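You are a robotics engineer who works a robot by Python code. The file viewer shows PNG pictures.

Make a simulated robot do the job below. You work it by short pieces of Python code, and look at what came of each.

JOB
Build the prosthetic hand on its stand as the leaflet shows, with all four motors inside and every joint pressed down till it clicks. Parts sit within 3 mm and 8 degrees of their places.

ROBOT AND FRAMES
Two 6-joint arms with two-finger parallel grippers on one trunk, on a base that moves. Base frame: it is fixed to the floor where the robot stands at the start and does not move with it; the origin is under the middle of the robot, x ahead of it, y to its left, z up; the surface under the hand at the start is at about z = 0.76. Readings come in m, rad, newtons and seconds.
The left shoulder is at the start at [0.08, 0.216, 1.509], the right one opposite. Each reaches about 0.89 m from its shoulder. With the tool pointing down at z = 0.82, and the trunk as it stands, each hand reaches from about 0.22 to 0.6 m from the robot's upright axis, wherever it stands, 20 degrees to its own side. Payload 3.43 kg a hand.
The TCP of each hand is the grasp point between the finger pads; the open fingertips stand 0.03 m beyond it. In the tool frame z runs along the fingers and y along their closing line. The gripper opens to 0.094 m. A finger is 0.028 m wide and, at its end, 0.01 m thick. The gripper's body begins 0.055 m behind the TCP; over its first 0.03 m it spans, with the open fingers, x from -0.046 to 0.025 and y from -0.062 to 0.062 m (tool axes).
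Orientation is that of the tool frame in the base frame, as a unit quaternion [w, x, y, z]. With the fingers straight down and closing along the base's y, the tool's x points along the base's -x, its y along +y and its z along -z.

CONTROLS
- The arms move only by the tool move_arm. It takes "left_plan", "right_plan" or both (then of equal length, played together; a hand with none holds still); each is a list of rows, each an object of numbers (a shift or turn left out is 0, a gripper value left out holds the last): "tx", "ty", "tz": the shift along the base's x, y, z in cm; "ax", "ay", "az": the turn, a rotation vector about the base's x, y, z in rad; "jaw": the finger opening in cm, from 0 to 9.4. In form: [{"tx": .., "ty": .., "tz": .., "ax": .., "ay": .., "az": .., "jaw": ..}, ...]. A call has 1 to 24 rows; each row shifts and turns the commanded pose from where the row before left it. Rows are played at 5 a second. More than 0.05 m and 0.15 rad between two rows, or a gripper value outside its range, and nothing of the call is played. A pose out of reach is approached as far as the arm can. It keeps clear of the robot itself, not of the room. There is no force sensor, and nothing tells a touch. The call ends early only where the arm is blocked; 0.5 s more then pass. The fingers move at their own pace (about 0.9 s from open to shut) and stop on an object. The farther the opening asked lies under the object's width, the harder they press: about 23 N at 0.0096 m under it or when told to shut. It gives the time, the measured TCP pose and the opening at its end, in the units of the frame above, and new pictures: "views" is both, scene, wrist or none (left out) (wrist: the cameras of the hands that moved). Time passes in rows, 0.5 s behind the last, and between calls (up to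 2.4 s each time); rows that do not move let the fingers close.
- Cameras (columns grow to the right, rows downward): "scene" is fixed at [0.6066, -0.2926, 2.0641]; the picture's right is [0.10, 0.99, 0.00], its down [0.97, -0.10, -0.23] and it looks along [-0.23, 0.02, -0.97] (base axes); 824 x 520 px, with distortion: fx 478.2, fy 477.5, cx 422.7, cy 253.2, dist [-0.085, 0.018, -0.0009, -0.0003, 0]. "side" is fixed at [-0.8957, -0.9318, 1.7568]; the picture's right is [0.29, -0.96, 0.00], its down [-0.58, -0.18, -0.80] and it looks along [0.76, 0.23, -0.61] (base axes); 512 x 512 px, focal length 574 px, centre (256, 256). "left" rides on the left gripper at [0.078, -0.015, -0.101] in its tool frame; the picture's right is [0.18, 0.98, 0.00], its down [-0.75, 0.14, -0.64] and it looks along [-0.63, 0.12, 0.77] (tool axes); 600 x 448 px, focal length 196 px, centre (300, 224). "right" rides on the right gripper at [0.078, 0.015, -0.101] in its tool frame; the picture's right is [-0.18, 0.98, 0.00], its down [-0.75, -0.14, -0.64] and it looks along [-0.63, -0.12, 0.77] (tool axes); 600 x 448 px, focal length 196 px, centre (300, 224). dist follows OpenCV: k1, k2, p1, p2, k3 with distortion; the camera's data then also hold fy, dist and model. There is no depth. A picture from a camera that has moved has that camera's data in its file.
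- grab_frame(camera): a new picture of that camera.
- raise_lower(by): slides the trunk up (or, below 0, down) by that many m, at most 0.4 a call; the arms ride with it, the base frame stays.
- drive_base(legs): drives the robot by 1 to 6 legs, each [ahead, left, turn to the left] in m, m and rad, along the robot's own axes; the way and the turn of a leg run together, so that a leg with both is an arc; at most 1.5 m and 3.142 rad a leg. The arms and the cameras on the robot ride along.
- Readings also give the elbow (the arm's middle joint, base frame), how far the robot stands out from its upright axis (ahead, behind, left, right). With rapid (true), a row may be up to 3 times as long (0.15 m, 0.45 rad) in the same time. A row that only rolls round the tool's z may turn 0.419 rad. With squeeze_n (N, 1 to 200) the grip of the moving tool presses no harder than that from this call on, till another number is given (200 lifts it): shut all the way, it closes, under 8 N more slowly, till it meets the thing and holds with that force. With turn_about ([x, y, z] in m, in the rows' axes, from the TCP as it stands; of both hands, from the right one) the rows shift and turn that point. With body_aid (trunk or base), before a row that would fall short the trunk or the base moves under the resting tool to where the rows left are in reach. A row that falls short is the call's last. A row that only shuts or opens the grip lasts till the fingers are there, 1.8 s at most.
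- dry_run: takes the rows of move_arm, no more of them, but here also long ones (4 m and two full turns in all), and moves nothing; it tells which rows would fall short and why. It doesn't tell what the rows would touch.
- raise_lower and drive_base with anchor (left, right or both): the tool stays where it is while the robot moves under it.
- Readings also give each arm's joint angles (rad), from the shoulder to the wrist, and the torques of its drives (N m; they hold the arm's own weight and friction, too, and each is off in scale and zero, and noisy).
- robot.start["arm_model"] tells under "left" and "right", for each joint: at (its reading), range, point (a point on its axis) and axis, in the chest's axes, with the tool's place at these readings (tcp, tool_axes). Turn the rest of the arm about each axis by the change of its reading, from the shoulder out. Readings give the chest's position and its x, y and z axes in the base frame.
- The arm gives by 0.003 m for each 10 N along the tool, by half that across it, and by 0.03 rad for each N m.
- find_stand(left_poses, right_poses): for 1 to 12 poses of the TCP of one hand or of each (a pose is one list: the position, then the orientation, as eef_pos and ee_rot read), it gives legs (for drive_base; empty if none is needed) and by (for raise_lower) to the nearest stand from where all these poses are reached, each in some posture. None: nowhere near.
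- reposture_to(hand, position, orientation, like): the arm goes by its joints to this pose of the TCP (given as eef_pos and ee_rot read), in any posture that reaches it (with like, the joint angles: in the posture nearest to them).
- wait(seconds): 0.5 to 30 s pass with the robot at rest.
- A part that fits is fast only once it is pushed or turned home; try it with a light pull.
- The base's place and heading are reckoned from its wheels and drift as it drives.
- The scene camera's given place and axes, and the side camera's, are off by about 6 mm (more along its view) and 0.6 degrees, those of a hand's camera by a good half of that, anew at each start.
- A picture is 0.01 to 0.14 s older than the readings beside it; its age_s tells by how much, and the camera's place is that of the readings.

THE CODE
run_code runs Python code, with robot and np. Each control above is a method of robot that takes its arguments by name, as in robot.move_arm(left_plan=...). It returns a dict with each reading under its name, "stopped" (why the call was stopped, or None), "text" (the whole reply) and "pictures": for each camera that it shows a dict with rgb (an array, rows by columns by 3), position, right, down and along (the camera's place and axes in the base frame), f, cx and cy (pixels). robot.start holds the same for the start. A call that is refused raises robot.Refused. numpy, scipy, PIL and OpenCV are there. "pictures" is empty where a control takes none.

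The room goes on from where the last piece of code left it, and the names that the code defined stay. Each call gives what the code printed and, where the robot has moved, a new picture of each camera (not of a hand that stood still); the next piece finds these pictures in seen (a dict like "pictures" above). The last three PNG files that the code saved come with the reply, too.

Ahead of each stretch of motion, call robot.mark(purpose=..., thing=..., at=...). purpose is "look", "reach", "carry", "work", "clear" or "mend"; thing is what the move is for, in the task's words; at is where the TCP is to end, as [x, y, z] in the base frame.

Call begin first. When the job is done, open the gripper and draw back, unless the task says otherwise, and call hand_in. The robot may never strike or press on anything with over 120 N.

Request:
begin()

```text
The code runs in /workdir/runs/start0.
t: 0.0
left_eef_pos: [0.539, 0.1114, 0.9964]
left_ee_rot: [0.0, 0.0, 1.0, -0.001]
left_opening: 0.094
left_joint angles: [-0.225, 0.325, 0.0, 1.436, 0.0, -1.763, 0.225]
left_joint torques: [0.51, 12.24, -0.08, 5.79, -0.03, 0.0, 0.13]
left_elbow: [0.2266, 0.182, 1.1772]
right_eef_pos: [0.4569, -0.318, 1.0462]
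right_ee_rot: [0.0, 0.0, 1.0, 0.001]
right_opening: 0.0938
right_joint angles: [0.267, 0.138, 0.0, 1.861, 0.0, -1.998, -0.267]
right_joint torques: [-1.0, 10.6, 0.97, 6.98, -0.06, 0.02, -0.02]
right_elbow: [0.1634, -0.2375, 1.1539]
trunk travel left (down, up): [-0.84, 0.0]
robot x, y, heading: [0.0011, 0.0018, -0.001]
stands out: [0.584, 0.397, 0.36, 0.381]
chest position: [-0.0005, 0.0007, 1.5083]
chest axes: [[1.0, 0.0, -0.0002], [0.0, 1.0, 0.0], [0.0002, 0.0, 1.0]]
at 0 s; pictures: scene, right, left, side
```

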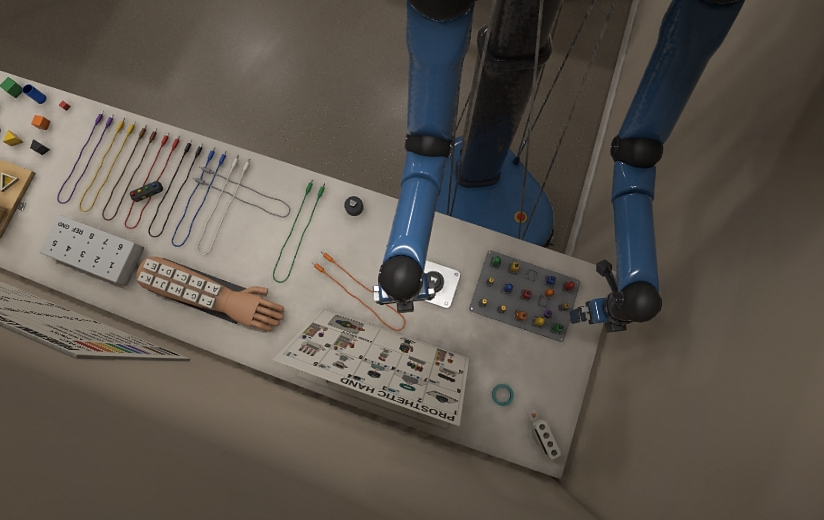

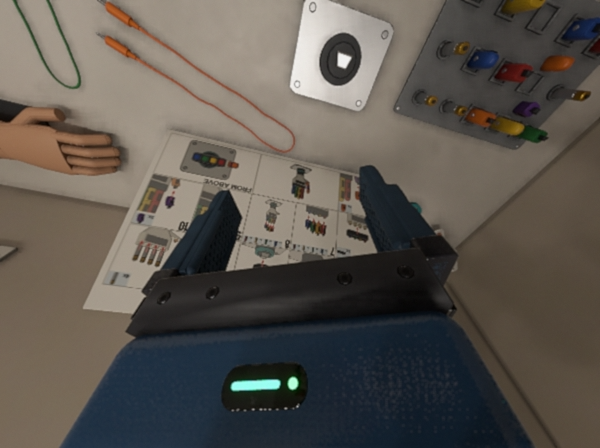

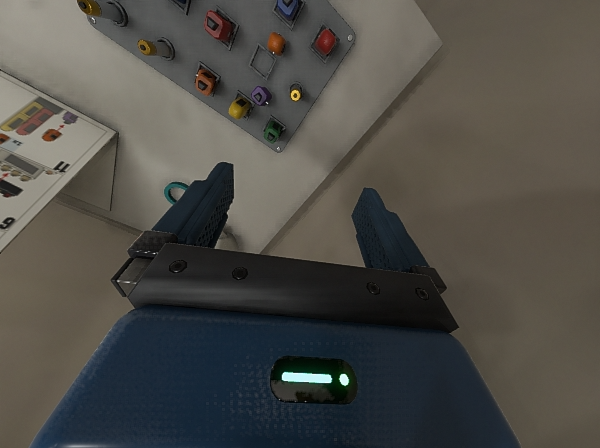

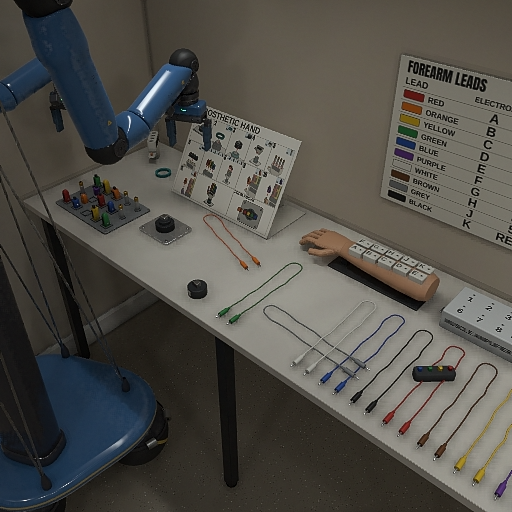

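```python
from PIL import Image
import cv2, os
print(robot.start.keys())
P=robot.start['pictures']
for k,v in P.items():
    print(k,{a:(b if a!='rgb' else b.shape) for a,b in v.items()})
print(robot.start['arm_model'])
def crop(img,box,s,name,rot=0):
    im=Image.fromarray(img).crop(box)
    im=im.resize((int(im.width*s),int(im.height*s)),Image.BICUBIC)
    if rot: im=im.rotate(rot,expand=True)
    im.save(name)
crop(P['scene']['rgb'],(260,290,480,440),6,'a.png',180)
crop(P['scene']['rgb'],(400,220,620,480),5,'b.png')
crop(P['side']['rgb'],(40,90,320,310),5,'c.png')
```

```text
dict_keys(['stopped', 'text', 't', 'left_eef_pos', 'left_ee_rot', 'left_opening', 'left_joint angles', 'left_joint torques', 'left_elbow', 'right_eef_pos', 'right_ee_rot', 'right_opening', 'right_joint angles', 'right_joint torques', 'right_elbow', 'trunk travel left (down, up)', 'robot x, y, heading', 'stands out', 'chest position', 'chest axes', 'pictures', 'arm_model'])
scene {'position': array([ 0.6066, -0.2926,  2.0641]), 'right': array([0.1025, 0.9947, 0.    ]), 'down': array([ 0.9686, -0.0998, -0.2277]), 'along': array([-0.2265,  0.0233, -0.9737]), 'f': 478.2, 'cx': 422.7, 'cy': 253.2, 'fy': 477.5, 'dist': array([-0.085 ,  0.018 , -0.0009, -0.0003,  0.    ]), 'model': 'radial', 'age_s': 0.03, 'rgb': (520, 824, 3)}
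right {'position': array([ 0.3793, -0.3047,  1.1486]), 'right': array([1.835e-01, 9.830e-01, 1.000e-04]), 'down': array([ 0.7535, -0.1407,  0.6423]), 'along': array([ 0.6314, -0.1177, -0.7665]), 'f': 196.2, 'cx': 300.0, 'cy': 224.0, 'age_s': 0.034, 'rgb': (448, 600, 3)}
left {'position': array([0.4594, 0.0955, 1.0968]), 'right': array([-1.846e-01,  9.828e-01,  9.000e-04]), 'down': array([0.7533, 0.1409, 0.6424]), 'along': array([ 0.6312,  0.1193, -0.7664]), 'f': 196.2, 'cx': 300.0, 'cy': 224.0, 'age_s': 0.023, 'rgb': (448, 600, 3)}
side {'position': array([-0.8957, -0.9318,  1.7568]), 'right': array([ 0.2938, -0.9559,  0.    ]), 'down': array([-0.5787, -0.1779, -0.7959]), 'along': array([ 0.7608,  0.2338, -0.6054]), 'f': 573.7, 'cx': 256.0, 'cy': 256.0, 'age_s': 0.019, 'rgb': (512, 512, 3)}
{'left': {'at': [-0.2255, 0.32515, 0.0, 1.43693, 0.0, -1.76191, 0.2255], 'range': [[-1.8675, 1.8675], [-1.15192, 2.16421], [0.0, 0.0], [0.03491, 2.56563], [-2.86234, 2.86234], [-2.00713, 2.00713], [-3.00197, 3.00197]], 'point': [[0.0796, 0.2157, 0.1021], [0.0797, 0.2157, 0.0002], [0.1135, 0.2079, -0.1028], [0.2268, 0.1819, -0.3314], [0.3309, 0.1581, -0.3484], [0.5375, 0.1107, -0.3073], [0.5375, 0.1107, -0.3773]], 'axis': [[-0.0002, 0.0, 1.0], [-0.2236, -0.9747, 0.0], [0.0, 0.0, 0.0], [-0.2236, -0.9747, 0.0], [-0.9569, 0.2195, -0.1903], [-0.2236, -0.9747, 0.0], [-0.0003, 0.0, 1.0]], 'slides': [False, False, False, False, False, False, False], 'tcp': [0.5376, 0.1107, -0.5123], 'tool_axes': [[-1.0, 0.0, -0.0003], [0.0, 1.0, 0.0], [0.0003, 0.0, -1.0]]}, 'right': {'at': [0.26721, 0.13771, 0.0, 1.86087, -0.00017, -1.9984, -0.26721], 'range': [[-1.8675, 1.8675], [-1.15192, 2.16421], [0.0, 0.0], [0.03491, 2.56563], [-2.86234, 2.86234], [-2.00713, 2.00713], [-3.00197, 3.00197]], 'point': [[0.0796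, -0.2156, 0.1021], [0.0797, -0.2156, 0.0002], [0.0941, -0.2195, -0.1075], [0.1631, -0.2384, -0.3537], [0.2671, -0.2669, -0.3452], [0.4565, -0.3187, -0.2556], [0.4566, -0.3188, -0.3256]], 'axis': [[0.0002, 0.0, -1.0], [-0.2641, -0.9645, 0.0], [0.0, 0.0, 0.0], [-0.2641, -0.9645, 0.0], [0.8775, -0.2403, 0.415], [-0.2641, -0.9645, 0.0001], [0.0002, -0.0001, -1.0]], 'slides': [False, False, False, False, False, False, False], 'tcp': [0.4566, -0.3188, -0.4606], 'tool_axes': [[-1.0, 0.0, -0.0002], [0.0, 1.0, -0.0001], [0.0002, -0.0001, -1.0]]}}
at 0 s; pictures: a.png, b.png, c.png
```

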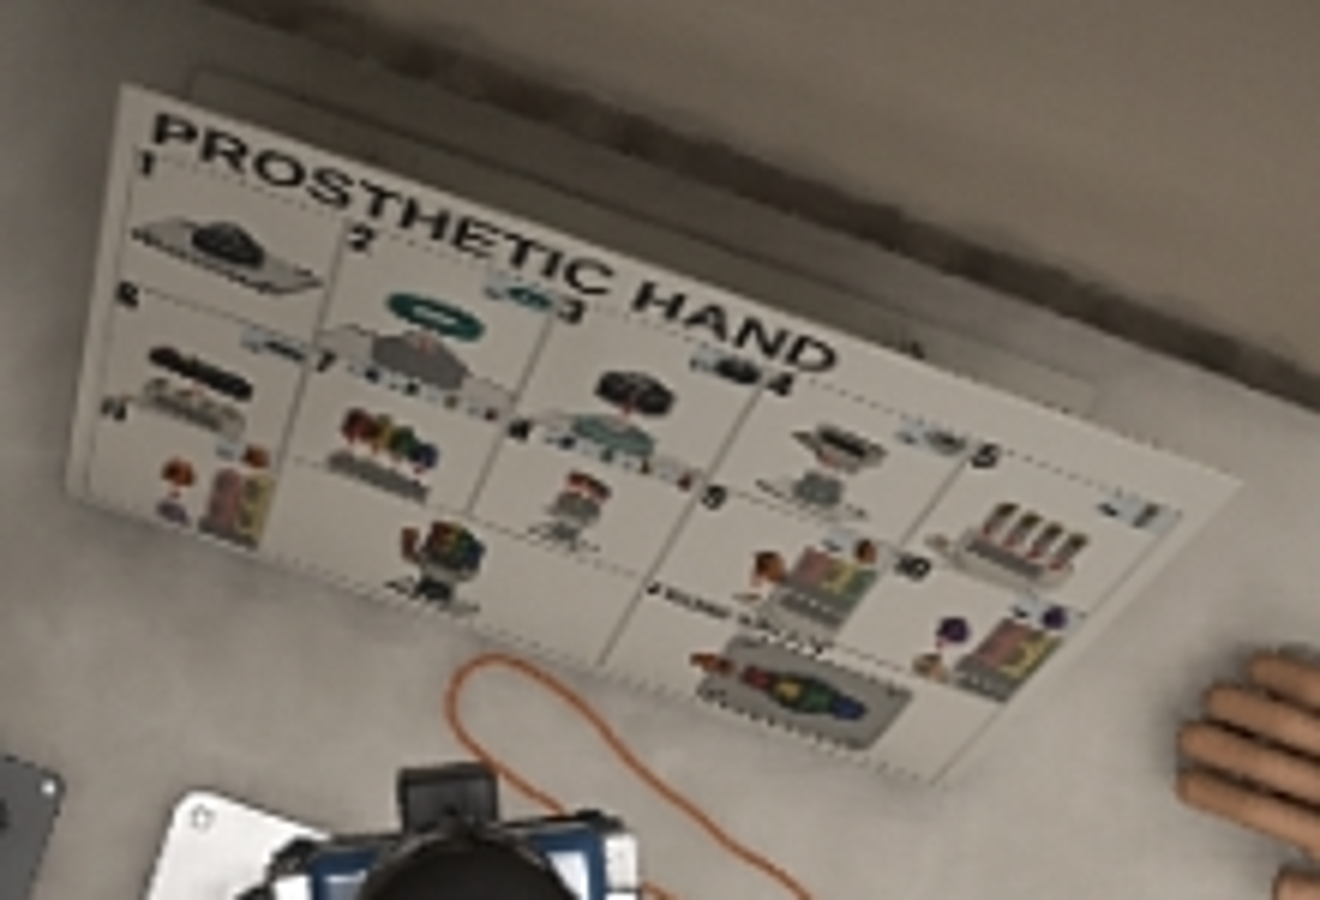

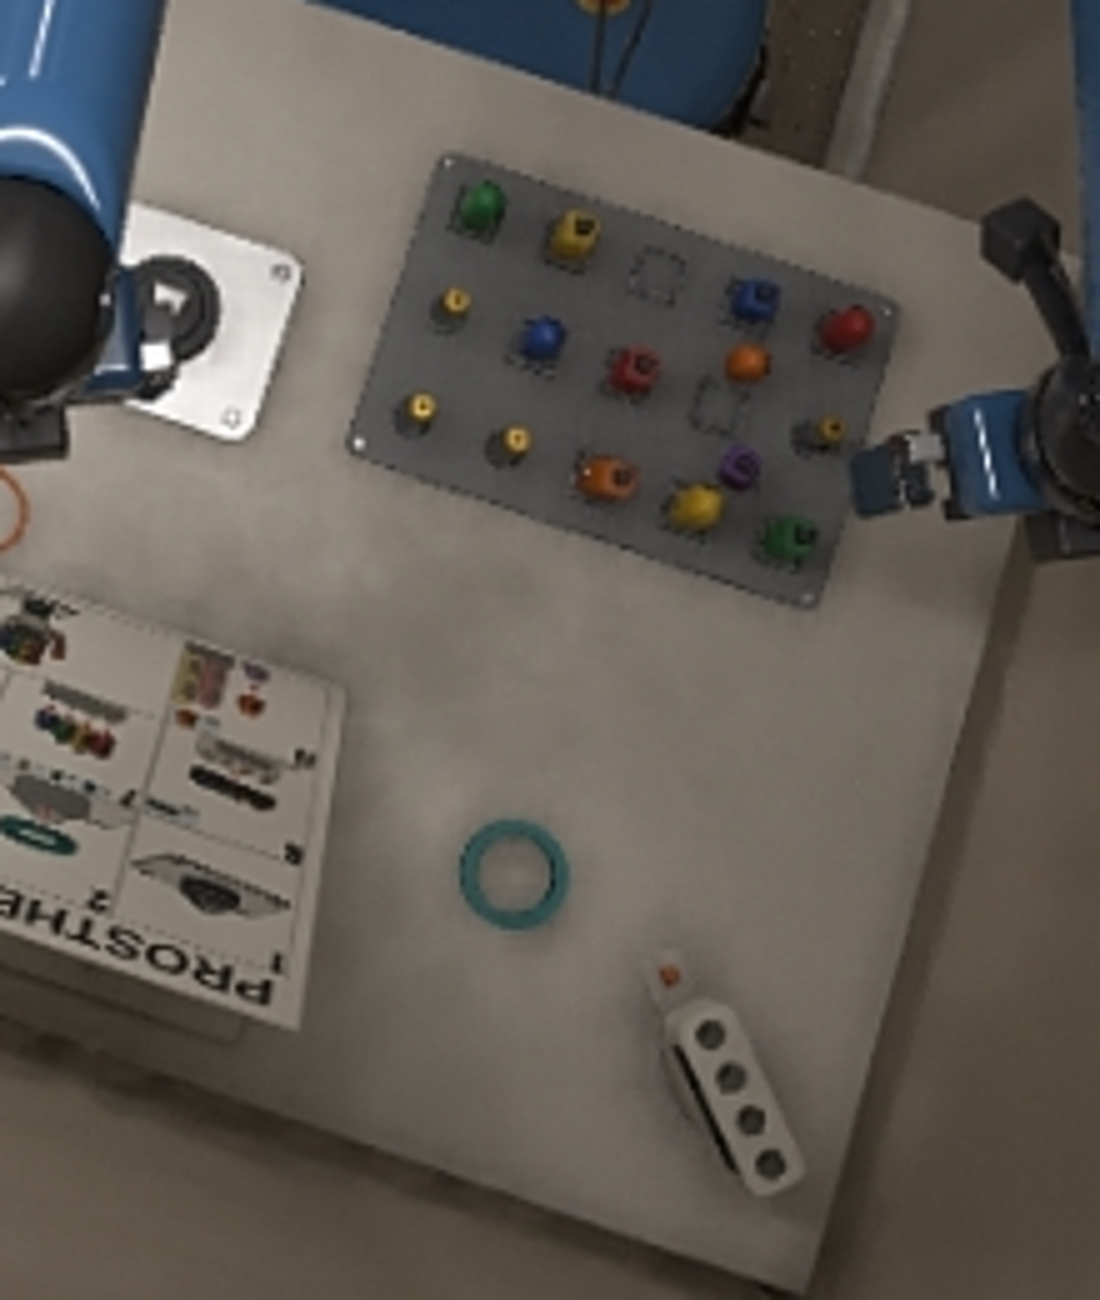

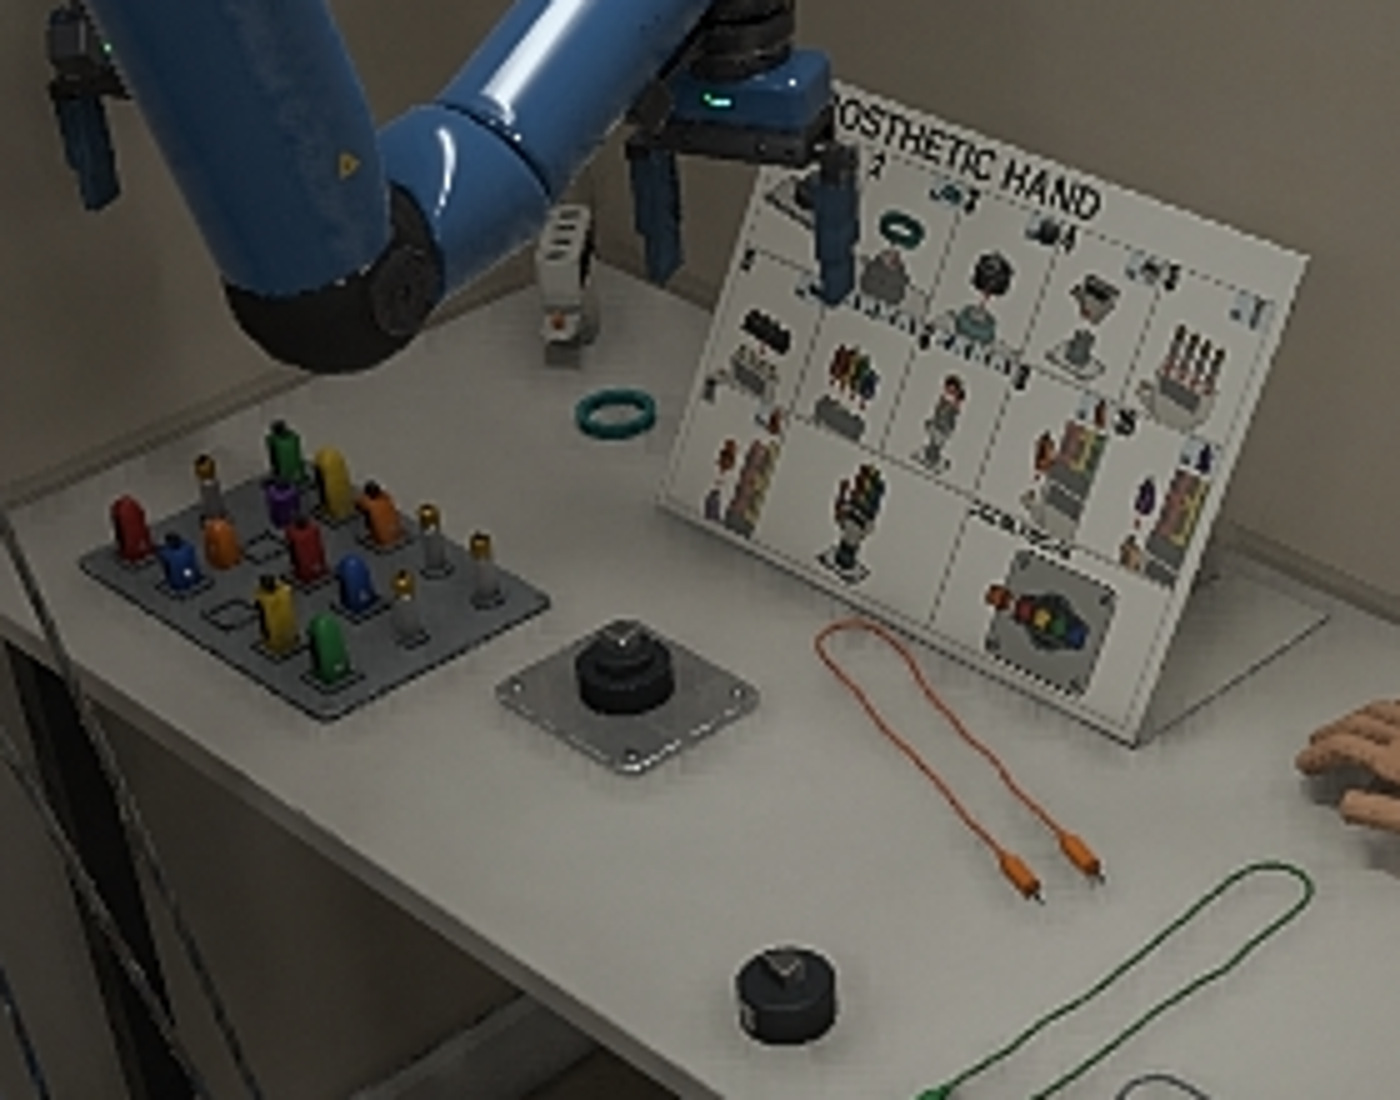

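```python
import time
t0=time.time()
r=robot.grab_frame(camera='right'); print(r.keys(), time.time()-t0)
def avg(cam,n=6):
    acc=[]
    for i in range(n):
        r=robot.grab_frame(camera=cam)
        p=r['pictures'][cam]
        acc.append(p['rgb'].astype(np.float32))
    p=dict(p); p['rgb']=np.clip(np.mean(acc,0)+.5,0,255).astype(np.uint8)
    p['std']=np.std(acc,0).mean()
    return p
S0={c:avg(c) for c in ['scene','side','right','left']}
print({c:S0[c]['std'] for c in S0}, time.time()-t0)
crop(S0['right']['rgb'],(80,110,380,320),5,'a.png',180)
crop(S0['right']['rgb'],(270,0,600,170),5,'b.png',180)
crop(S0['left']['rgb'],(0,0,380,260),4,'c.png',180)
```

```text
dict_keys(['stopped', 'text', 'taken', 'pictures']) 0.910815954208374
{'scene': np.float32(0.67112887), 'side': np.float32(0.6620772), 'right': np.float32(3.984819), 'left': np.float32(4.540084)} 14.435267686843872
at 0 s; pictures: a.png, b.png, c.png
```

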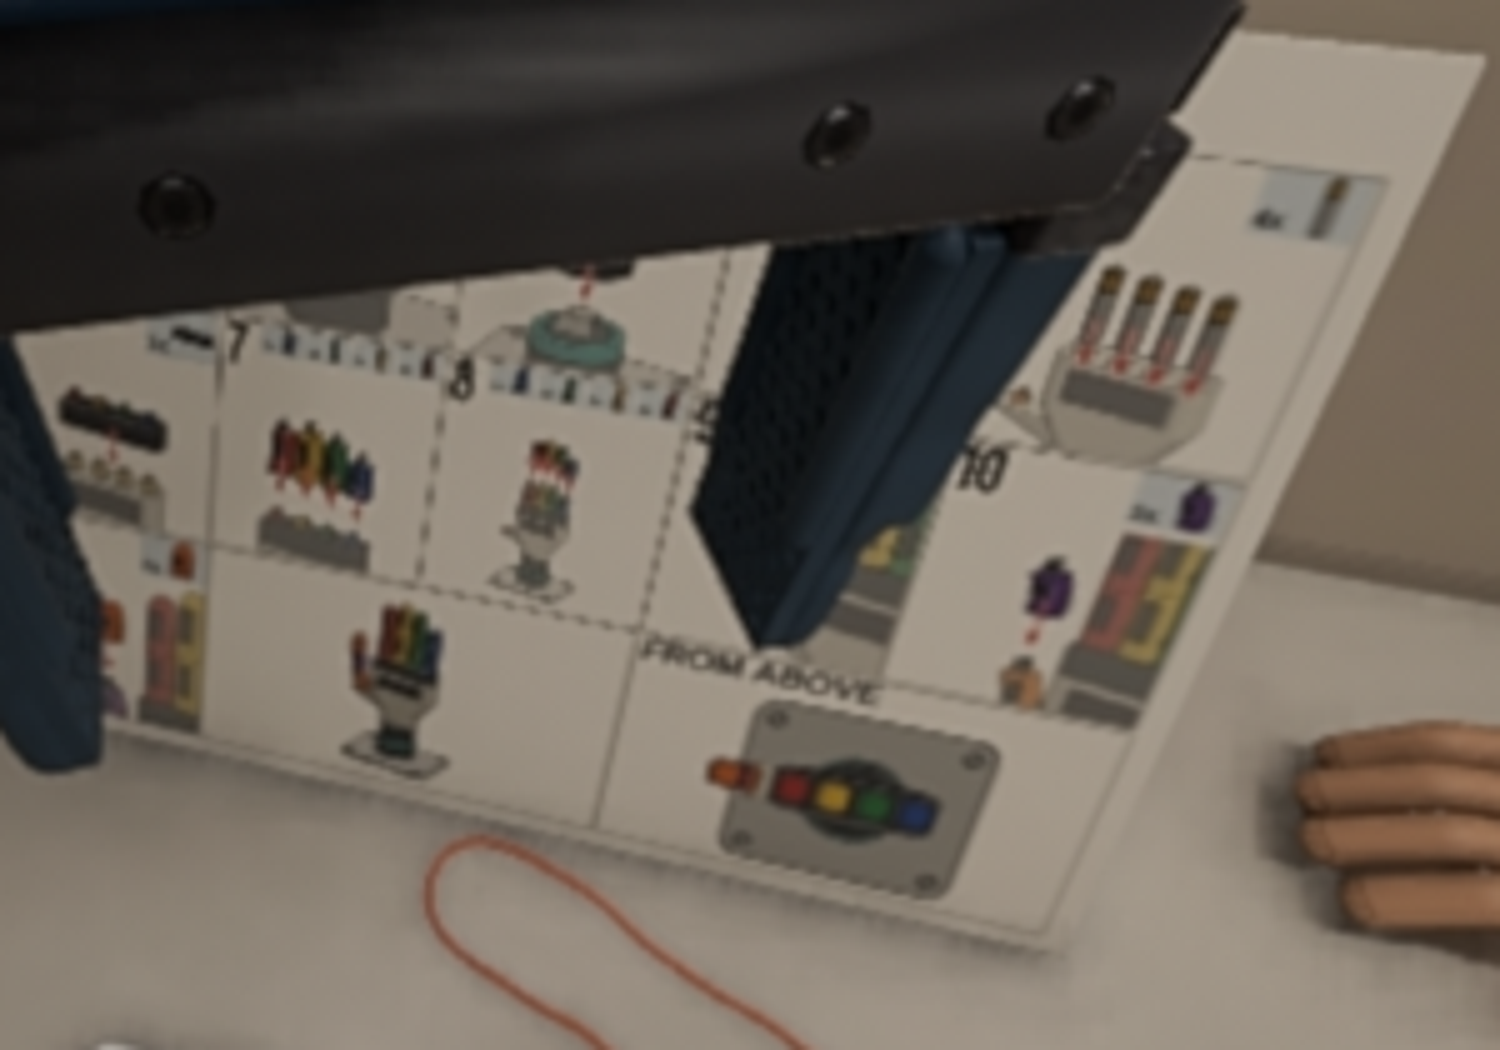

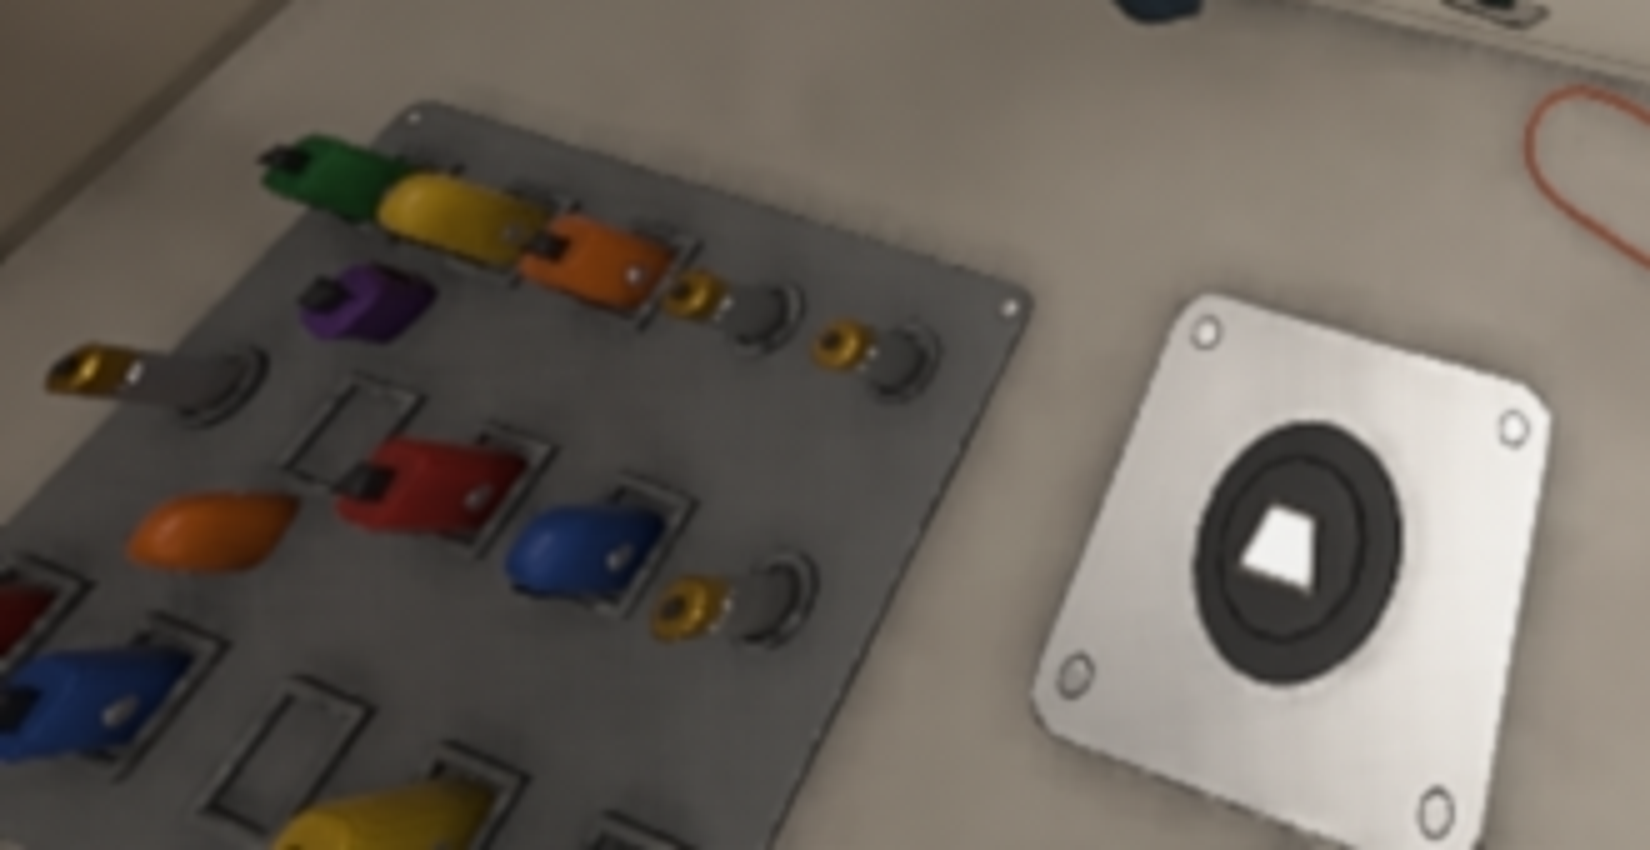

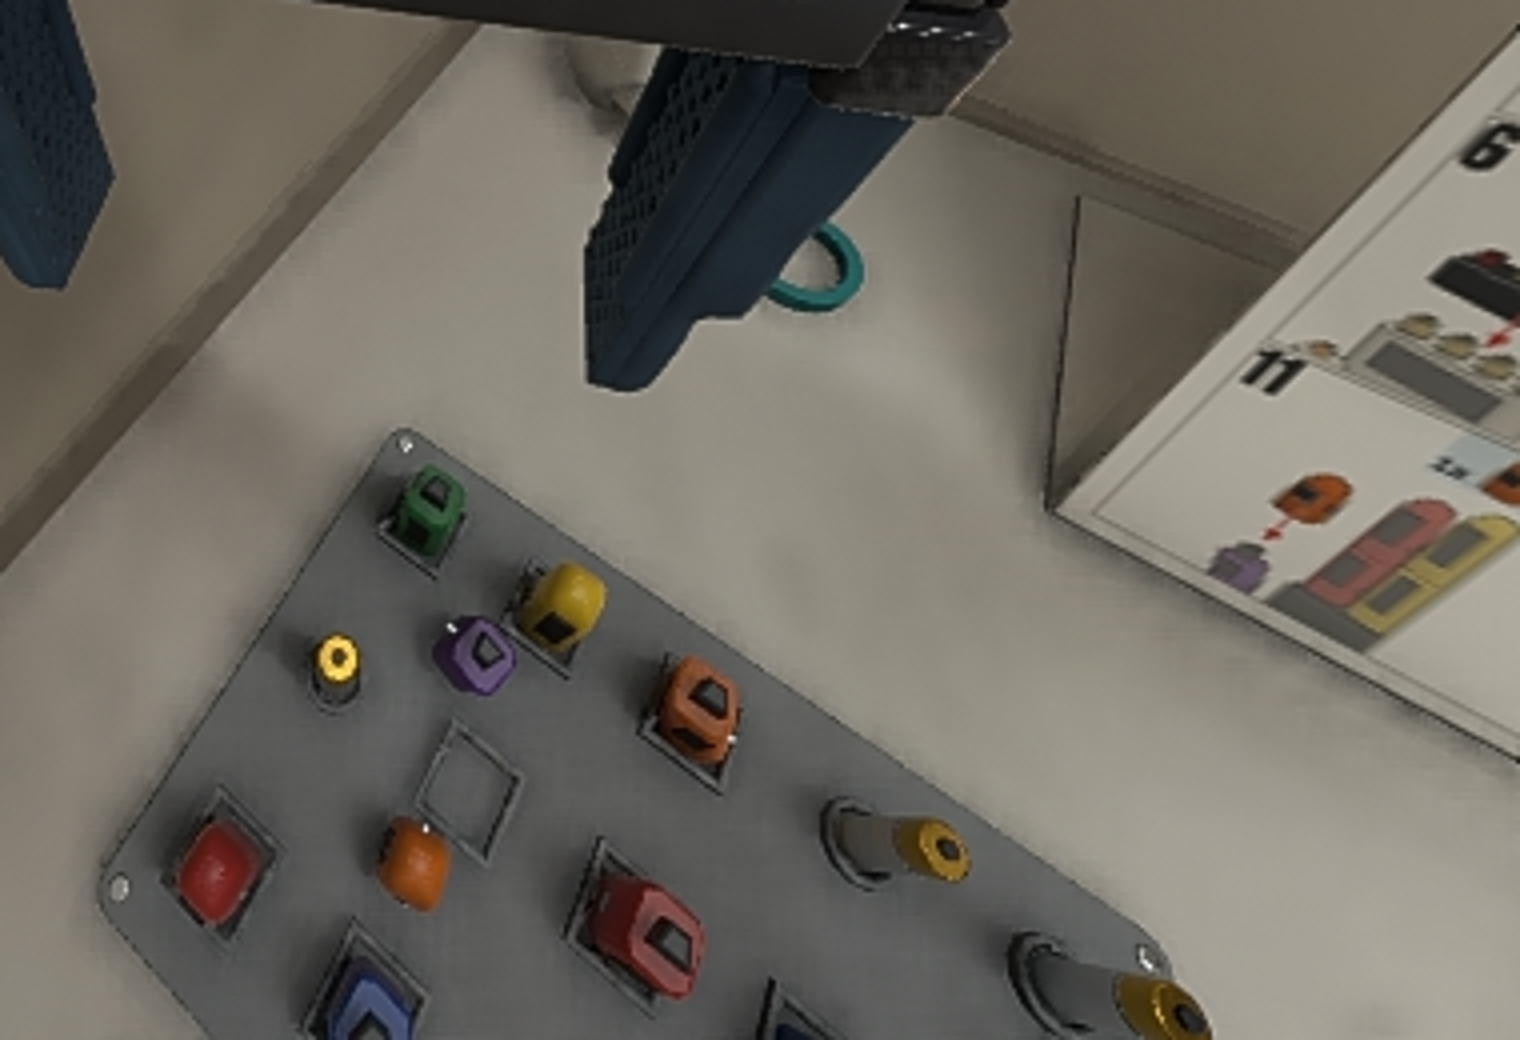

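```python
from scipy.spatial.transform import Rotation as Rot
from scipy.optimize import least_squares
from PIL import ImageDraw
np.set_printoptions(precision=4,suppress=True,linewidth=150)
def camR(p): 
    M=np.array([p['right'],p['down'],p['along']]).T
    u,s,vt=np.linalg.svd(M); return u@vt
def Kmat(p): return np.array([[p['f'],0,p['cx']],[0,p.get('fy',p['f']),p['cy']],[0,0,1.]])
def proj(p,X):
    X=np.atleast_2d(np.array(X,float)); Xc=(X-p['position'])@camR(p)
    x=Xc[:,0]/Xc[:,2]; y=Xc[:,1]/Xc[:,2]
    if p.get('dist') is not None:
        k1,k2,p1,p2,k3=p['dist']; r2=x*x+y*y; q=1+k1*r2+k2*r2**2+k3*r2**3
        x,y=x*q+2*p1*x*y+p2*(r2+2*x*x), y*q+p1*(r2+2*y*y)+2*p2*x*y
    return np.stack([p['f']*x+p['cx'],p.get('fy',p['f'])*y+p['cy']],1)
def ray(p,uv):
    uv=np.array(uv,float).reshape(-1,1,2)
    d=p.get('dist'); 
    n=cv2.undistortPoints(uv,Kmat(p),None if d is None else np.array(d)).reshape(-1,2)
    v=np.c_[n,np.ones(len(n))]@camR(p).T
    return v/np.linalg.norm(v,axis=1,keepdims=True)
def onz(p,uv,z):
    v=ray(p,uv); t=(z-p['position'][2])/v[:,2]
    r=p['position']+v*t[:,None]
    return r[0] if len(r)==1 else r
def tri(*obs):
    A=np.zeros((3,3)); b=np.zeros(3)
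    for p,uv in obs:
        v=ray(p,uv)[0]; M=np.eye(3)-np.outer(v,v); A+=M; b+=M@p['position']
    X=np.linalg.solve(A,b)
    return X,[float(np.round(np.linalg.norm(proj(p,X)[0]-uv),2)) for p,uv in obs]
def zoom(p,box,s,name,pts=None,lines=None,grid=10,gain=1.0,gamma=1.0):
    img=p['rgb'] if isinstance(p,dict) else p
    x0,y0,x1,y1=[int(round(v)) for v in box]
    a=np.clip(255*((img.astype(float)*gain/255)**gamma),0,255).astype(np.uint8)
    im=Image.fromarray(a).crop((x0,y0,x1,y1)); im=im.resize((int(im.width*s),int(im.height*s)),Image.BICUBIC)
    d=ImageDraw.Draw(im)
    f=lambda u,v:((u-x0+.5)*s,(v-y0+.5)*s)
    if grid:
        for u in range((x0//grid+1)*grid,x1,grid):
            X=f(u,0)[0]; d.line([X,0,X,8],fill=(255,255,0)); d.text((X+2,8),str(u),fill=(255,255,0))
        for v in range((y0//grid+1)*grid,y1,grid):
            Y=f(0,v)[1]; d.line([0,Y,8,Y],fill=(255,255,0)); d.text((10,Y-5),str(v),fill=(255,255,0))
    if pts is not None:
        for u,v in pts:
            X,Y=f(u,v); d.line([X-4,Y,X+4,Y],fill=(0,255,255)); d.line([X,Y-4,X,Y+4],fill=(0,255,255))
    if lines is not None:
        for i,L in enumerate(lines):
            d.line([f(u,v) for u,v in L],fill=[(0,255,255),(255,0,255),(0,255,0),(255,128,0)][i%4])
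    if name: im.save(name)
    return im
zoom(S0['scene'],(110,160,190,220),14,'a.png',gamma=.7)
zoom(S0['side'],(400,350,470,400),16,'b.png',gamma=.7)
zoom(S0['scene'],(330,185,380,230),18,'c.png',gamma=.6)
```

```text
at 0 s; pictures: a.png, b.png, c.png
```

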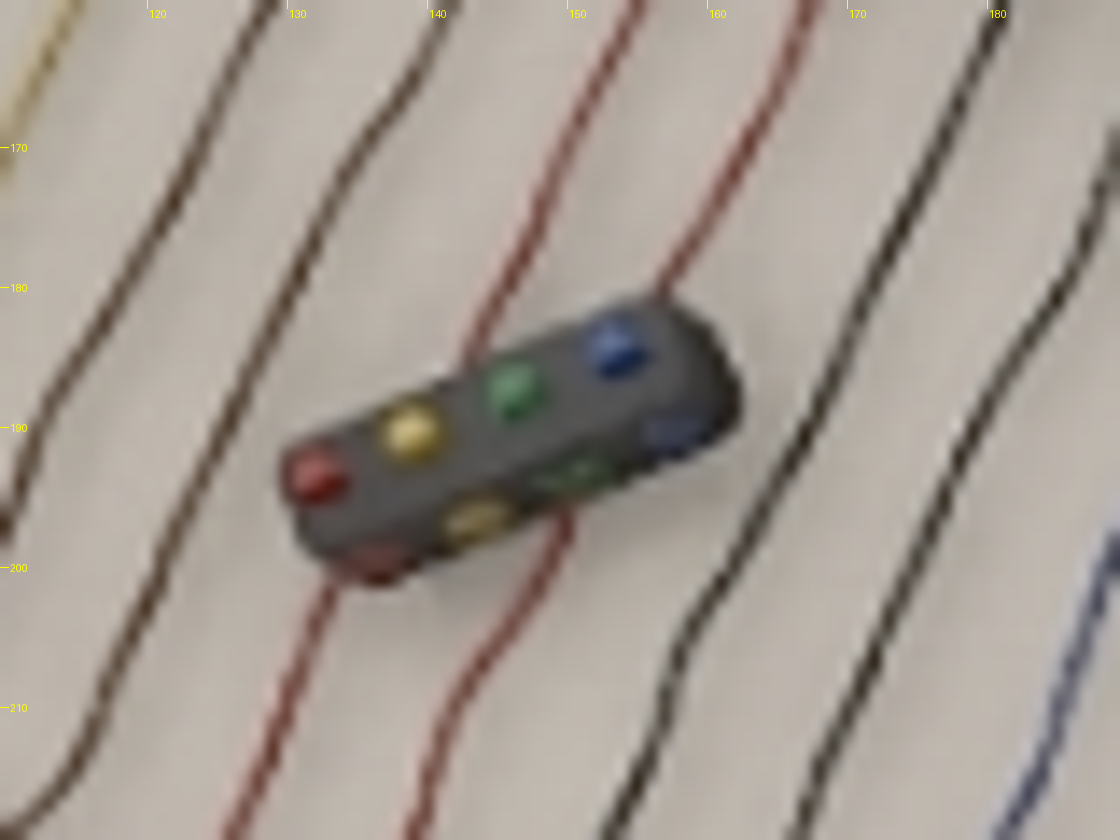

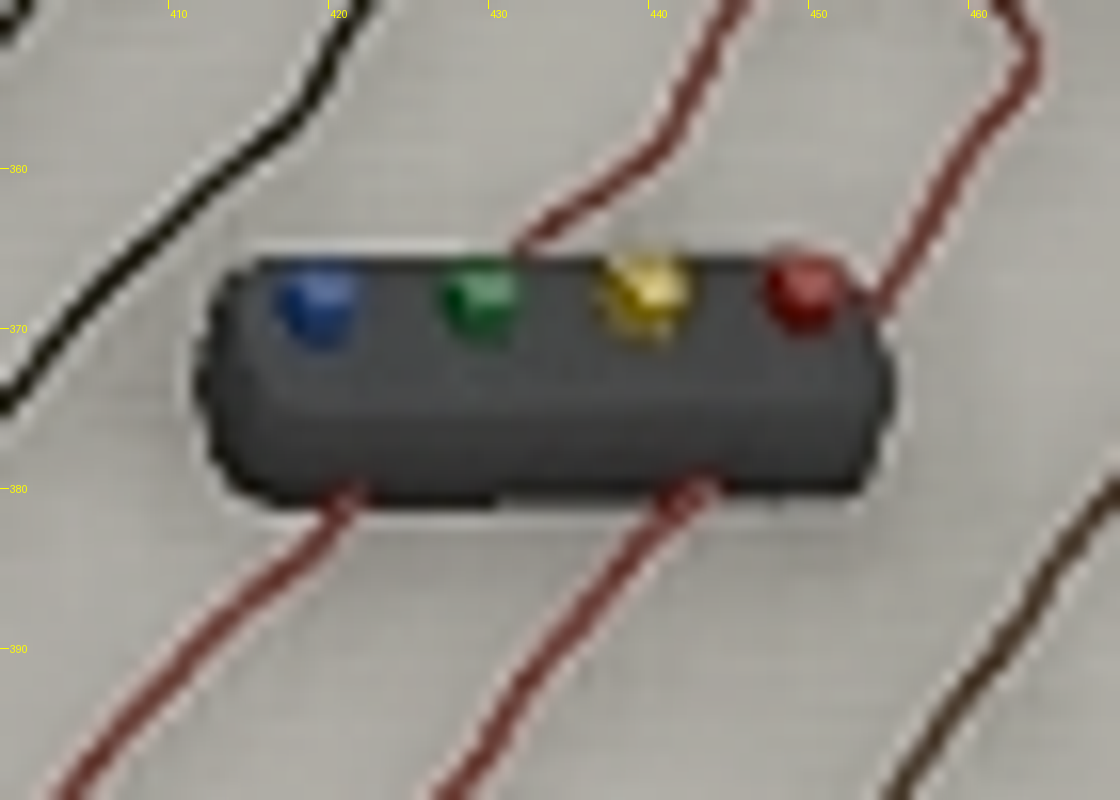

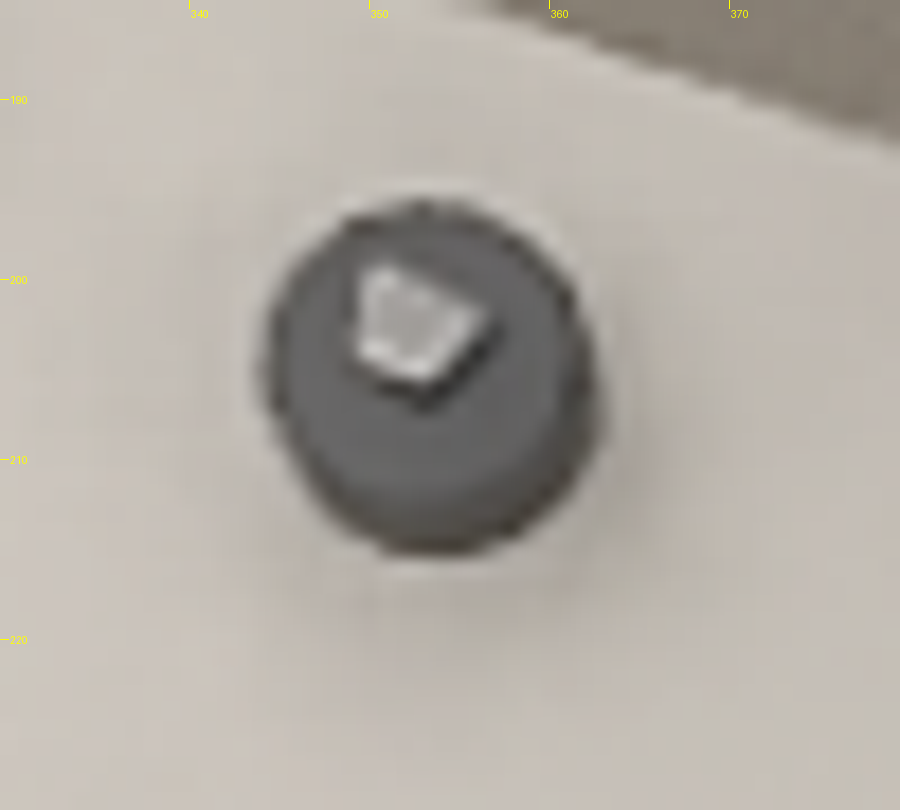

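```python
zoom(S0['scene'],(400,240,600,360),8,'a.png',gamma=.7)
zoom(S0['side'],(45,160,205,255),10,'b.png',gamma=.7)
zoom(S0['right'],(280,0,600,160),5,'c.png',gamma=.8,grid=20)
```

```text
at 0 s; pictures: a.png, b.png, c.png
```

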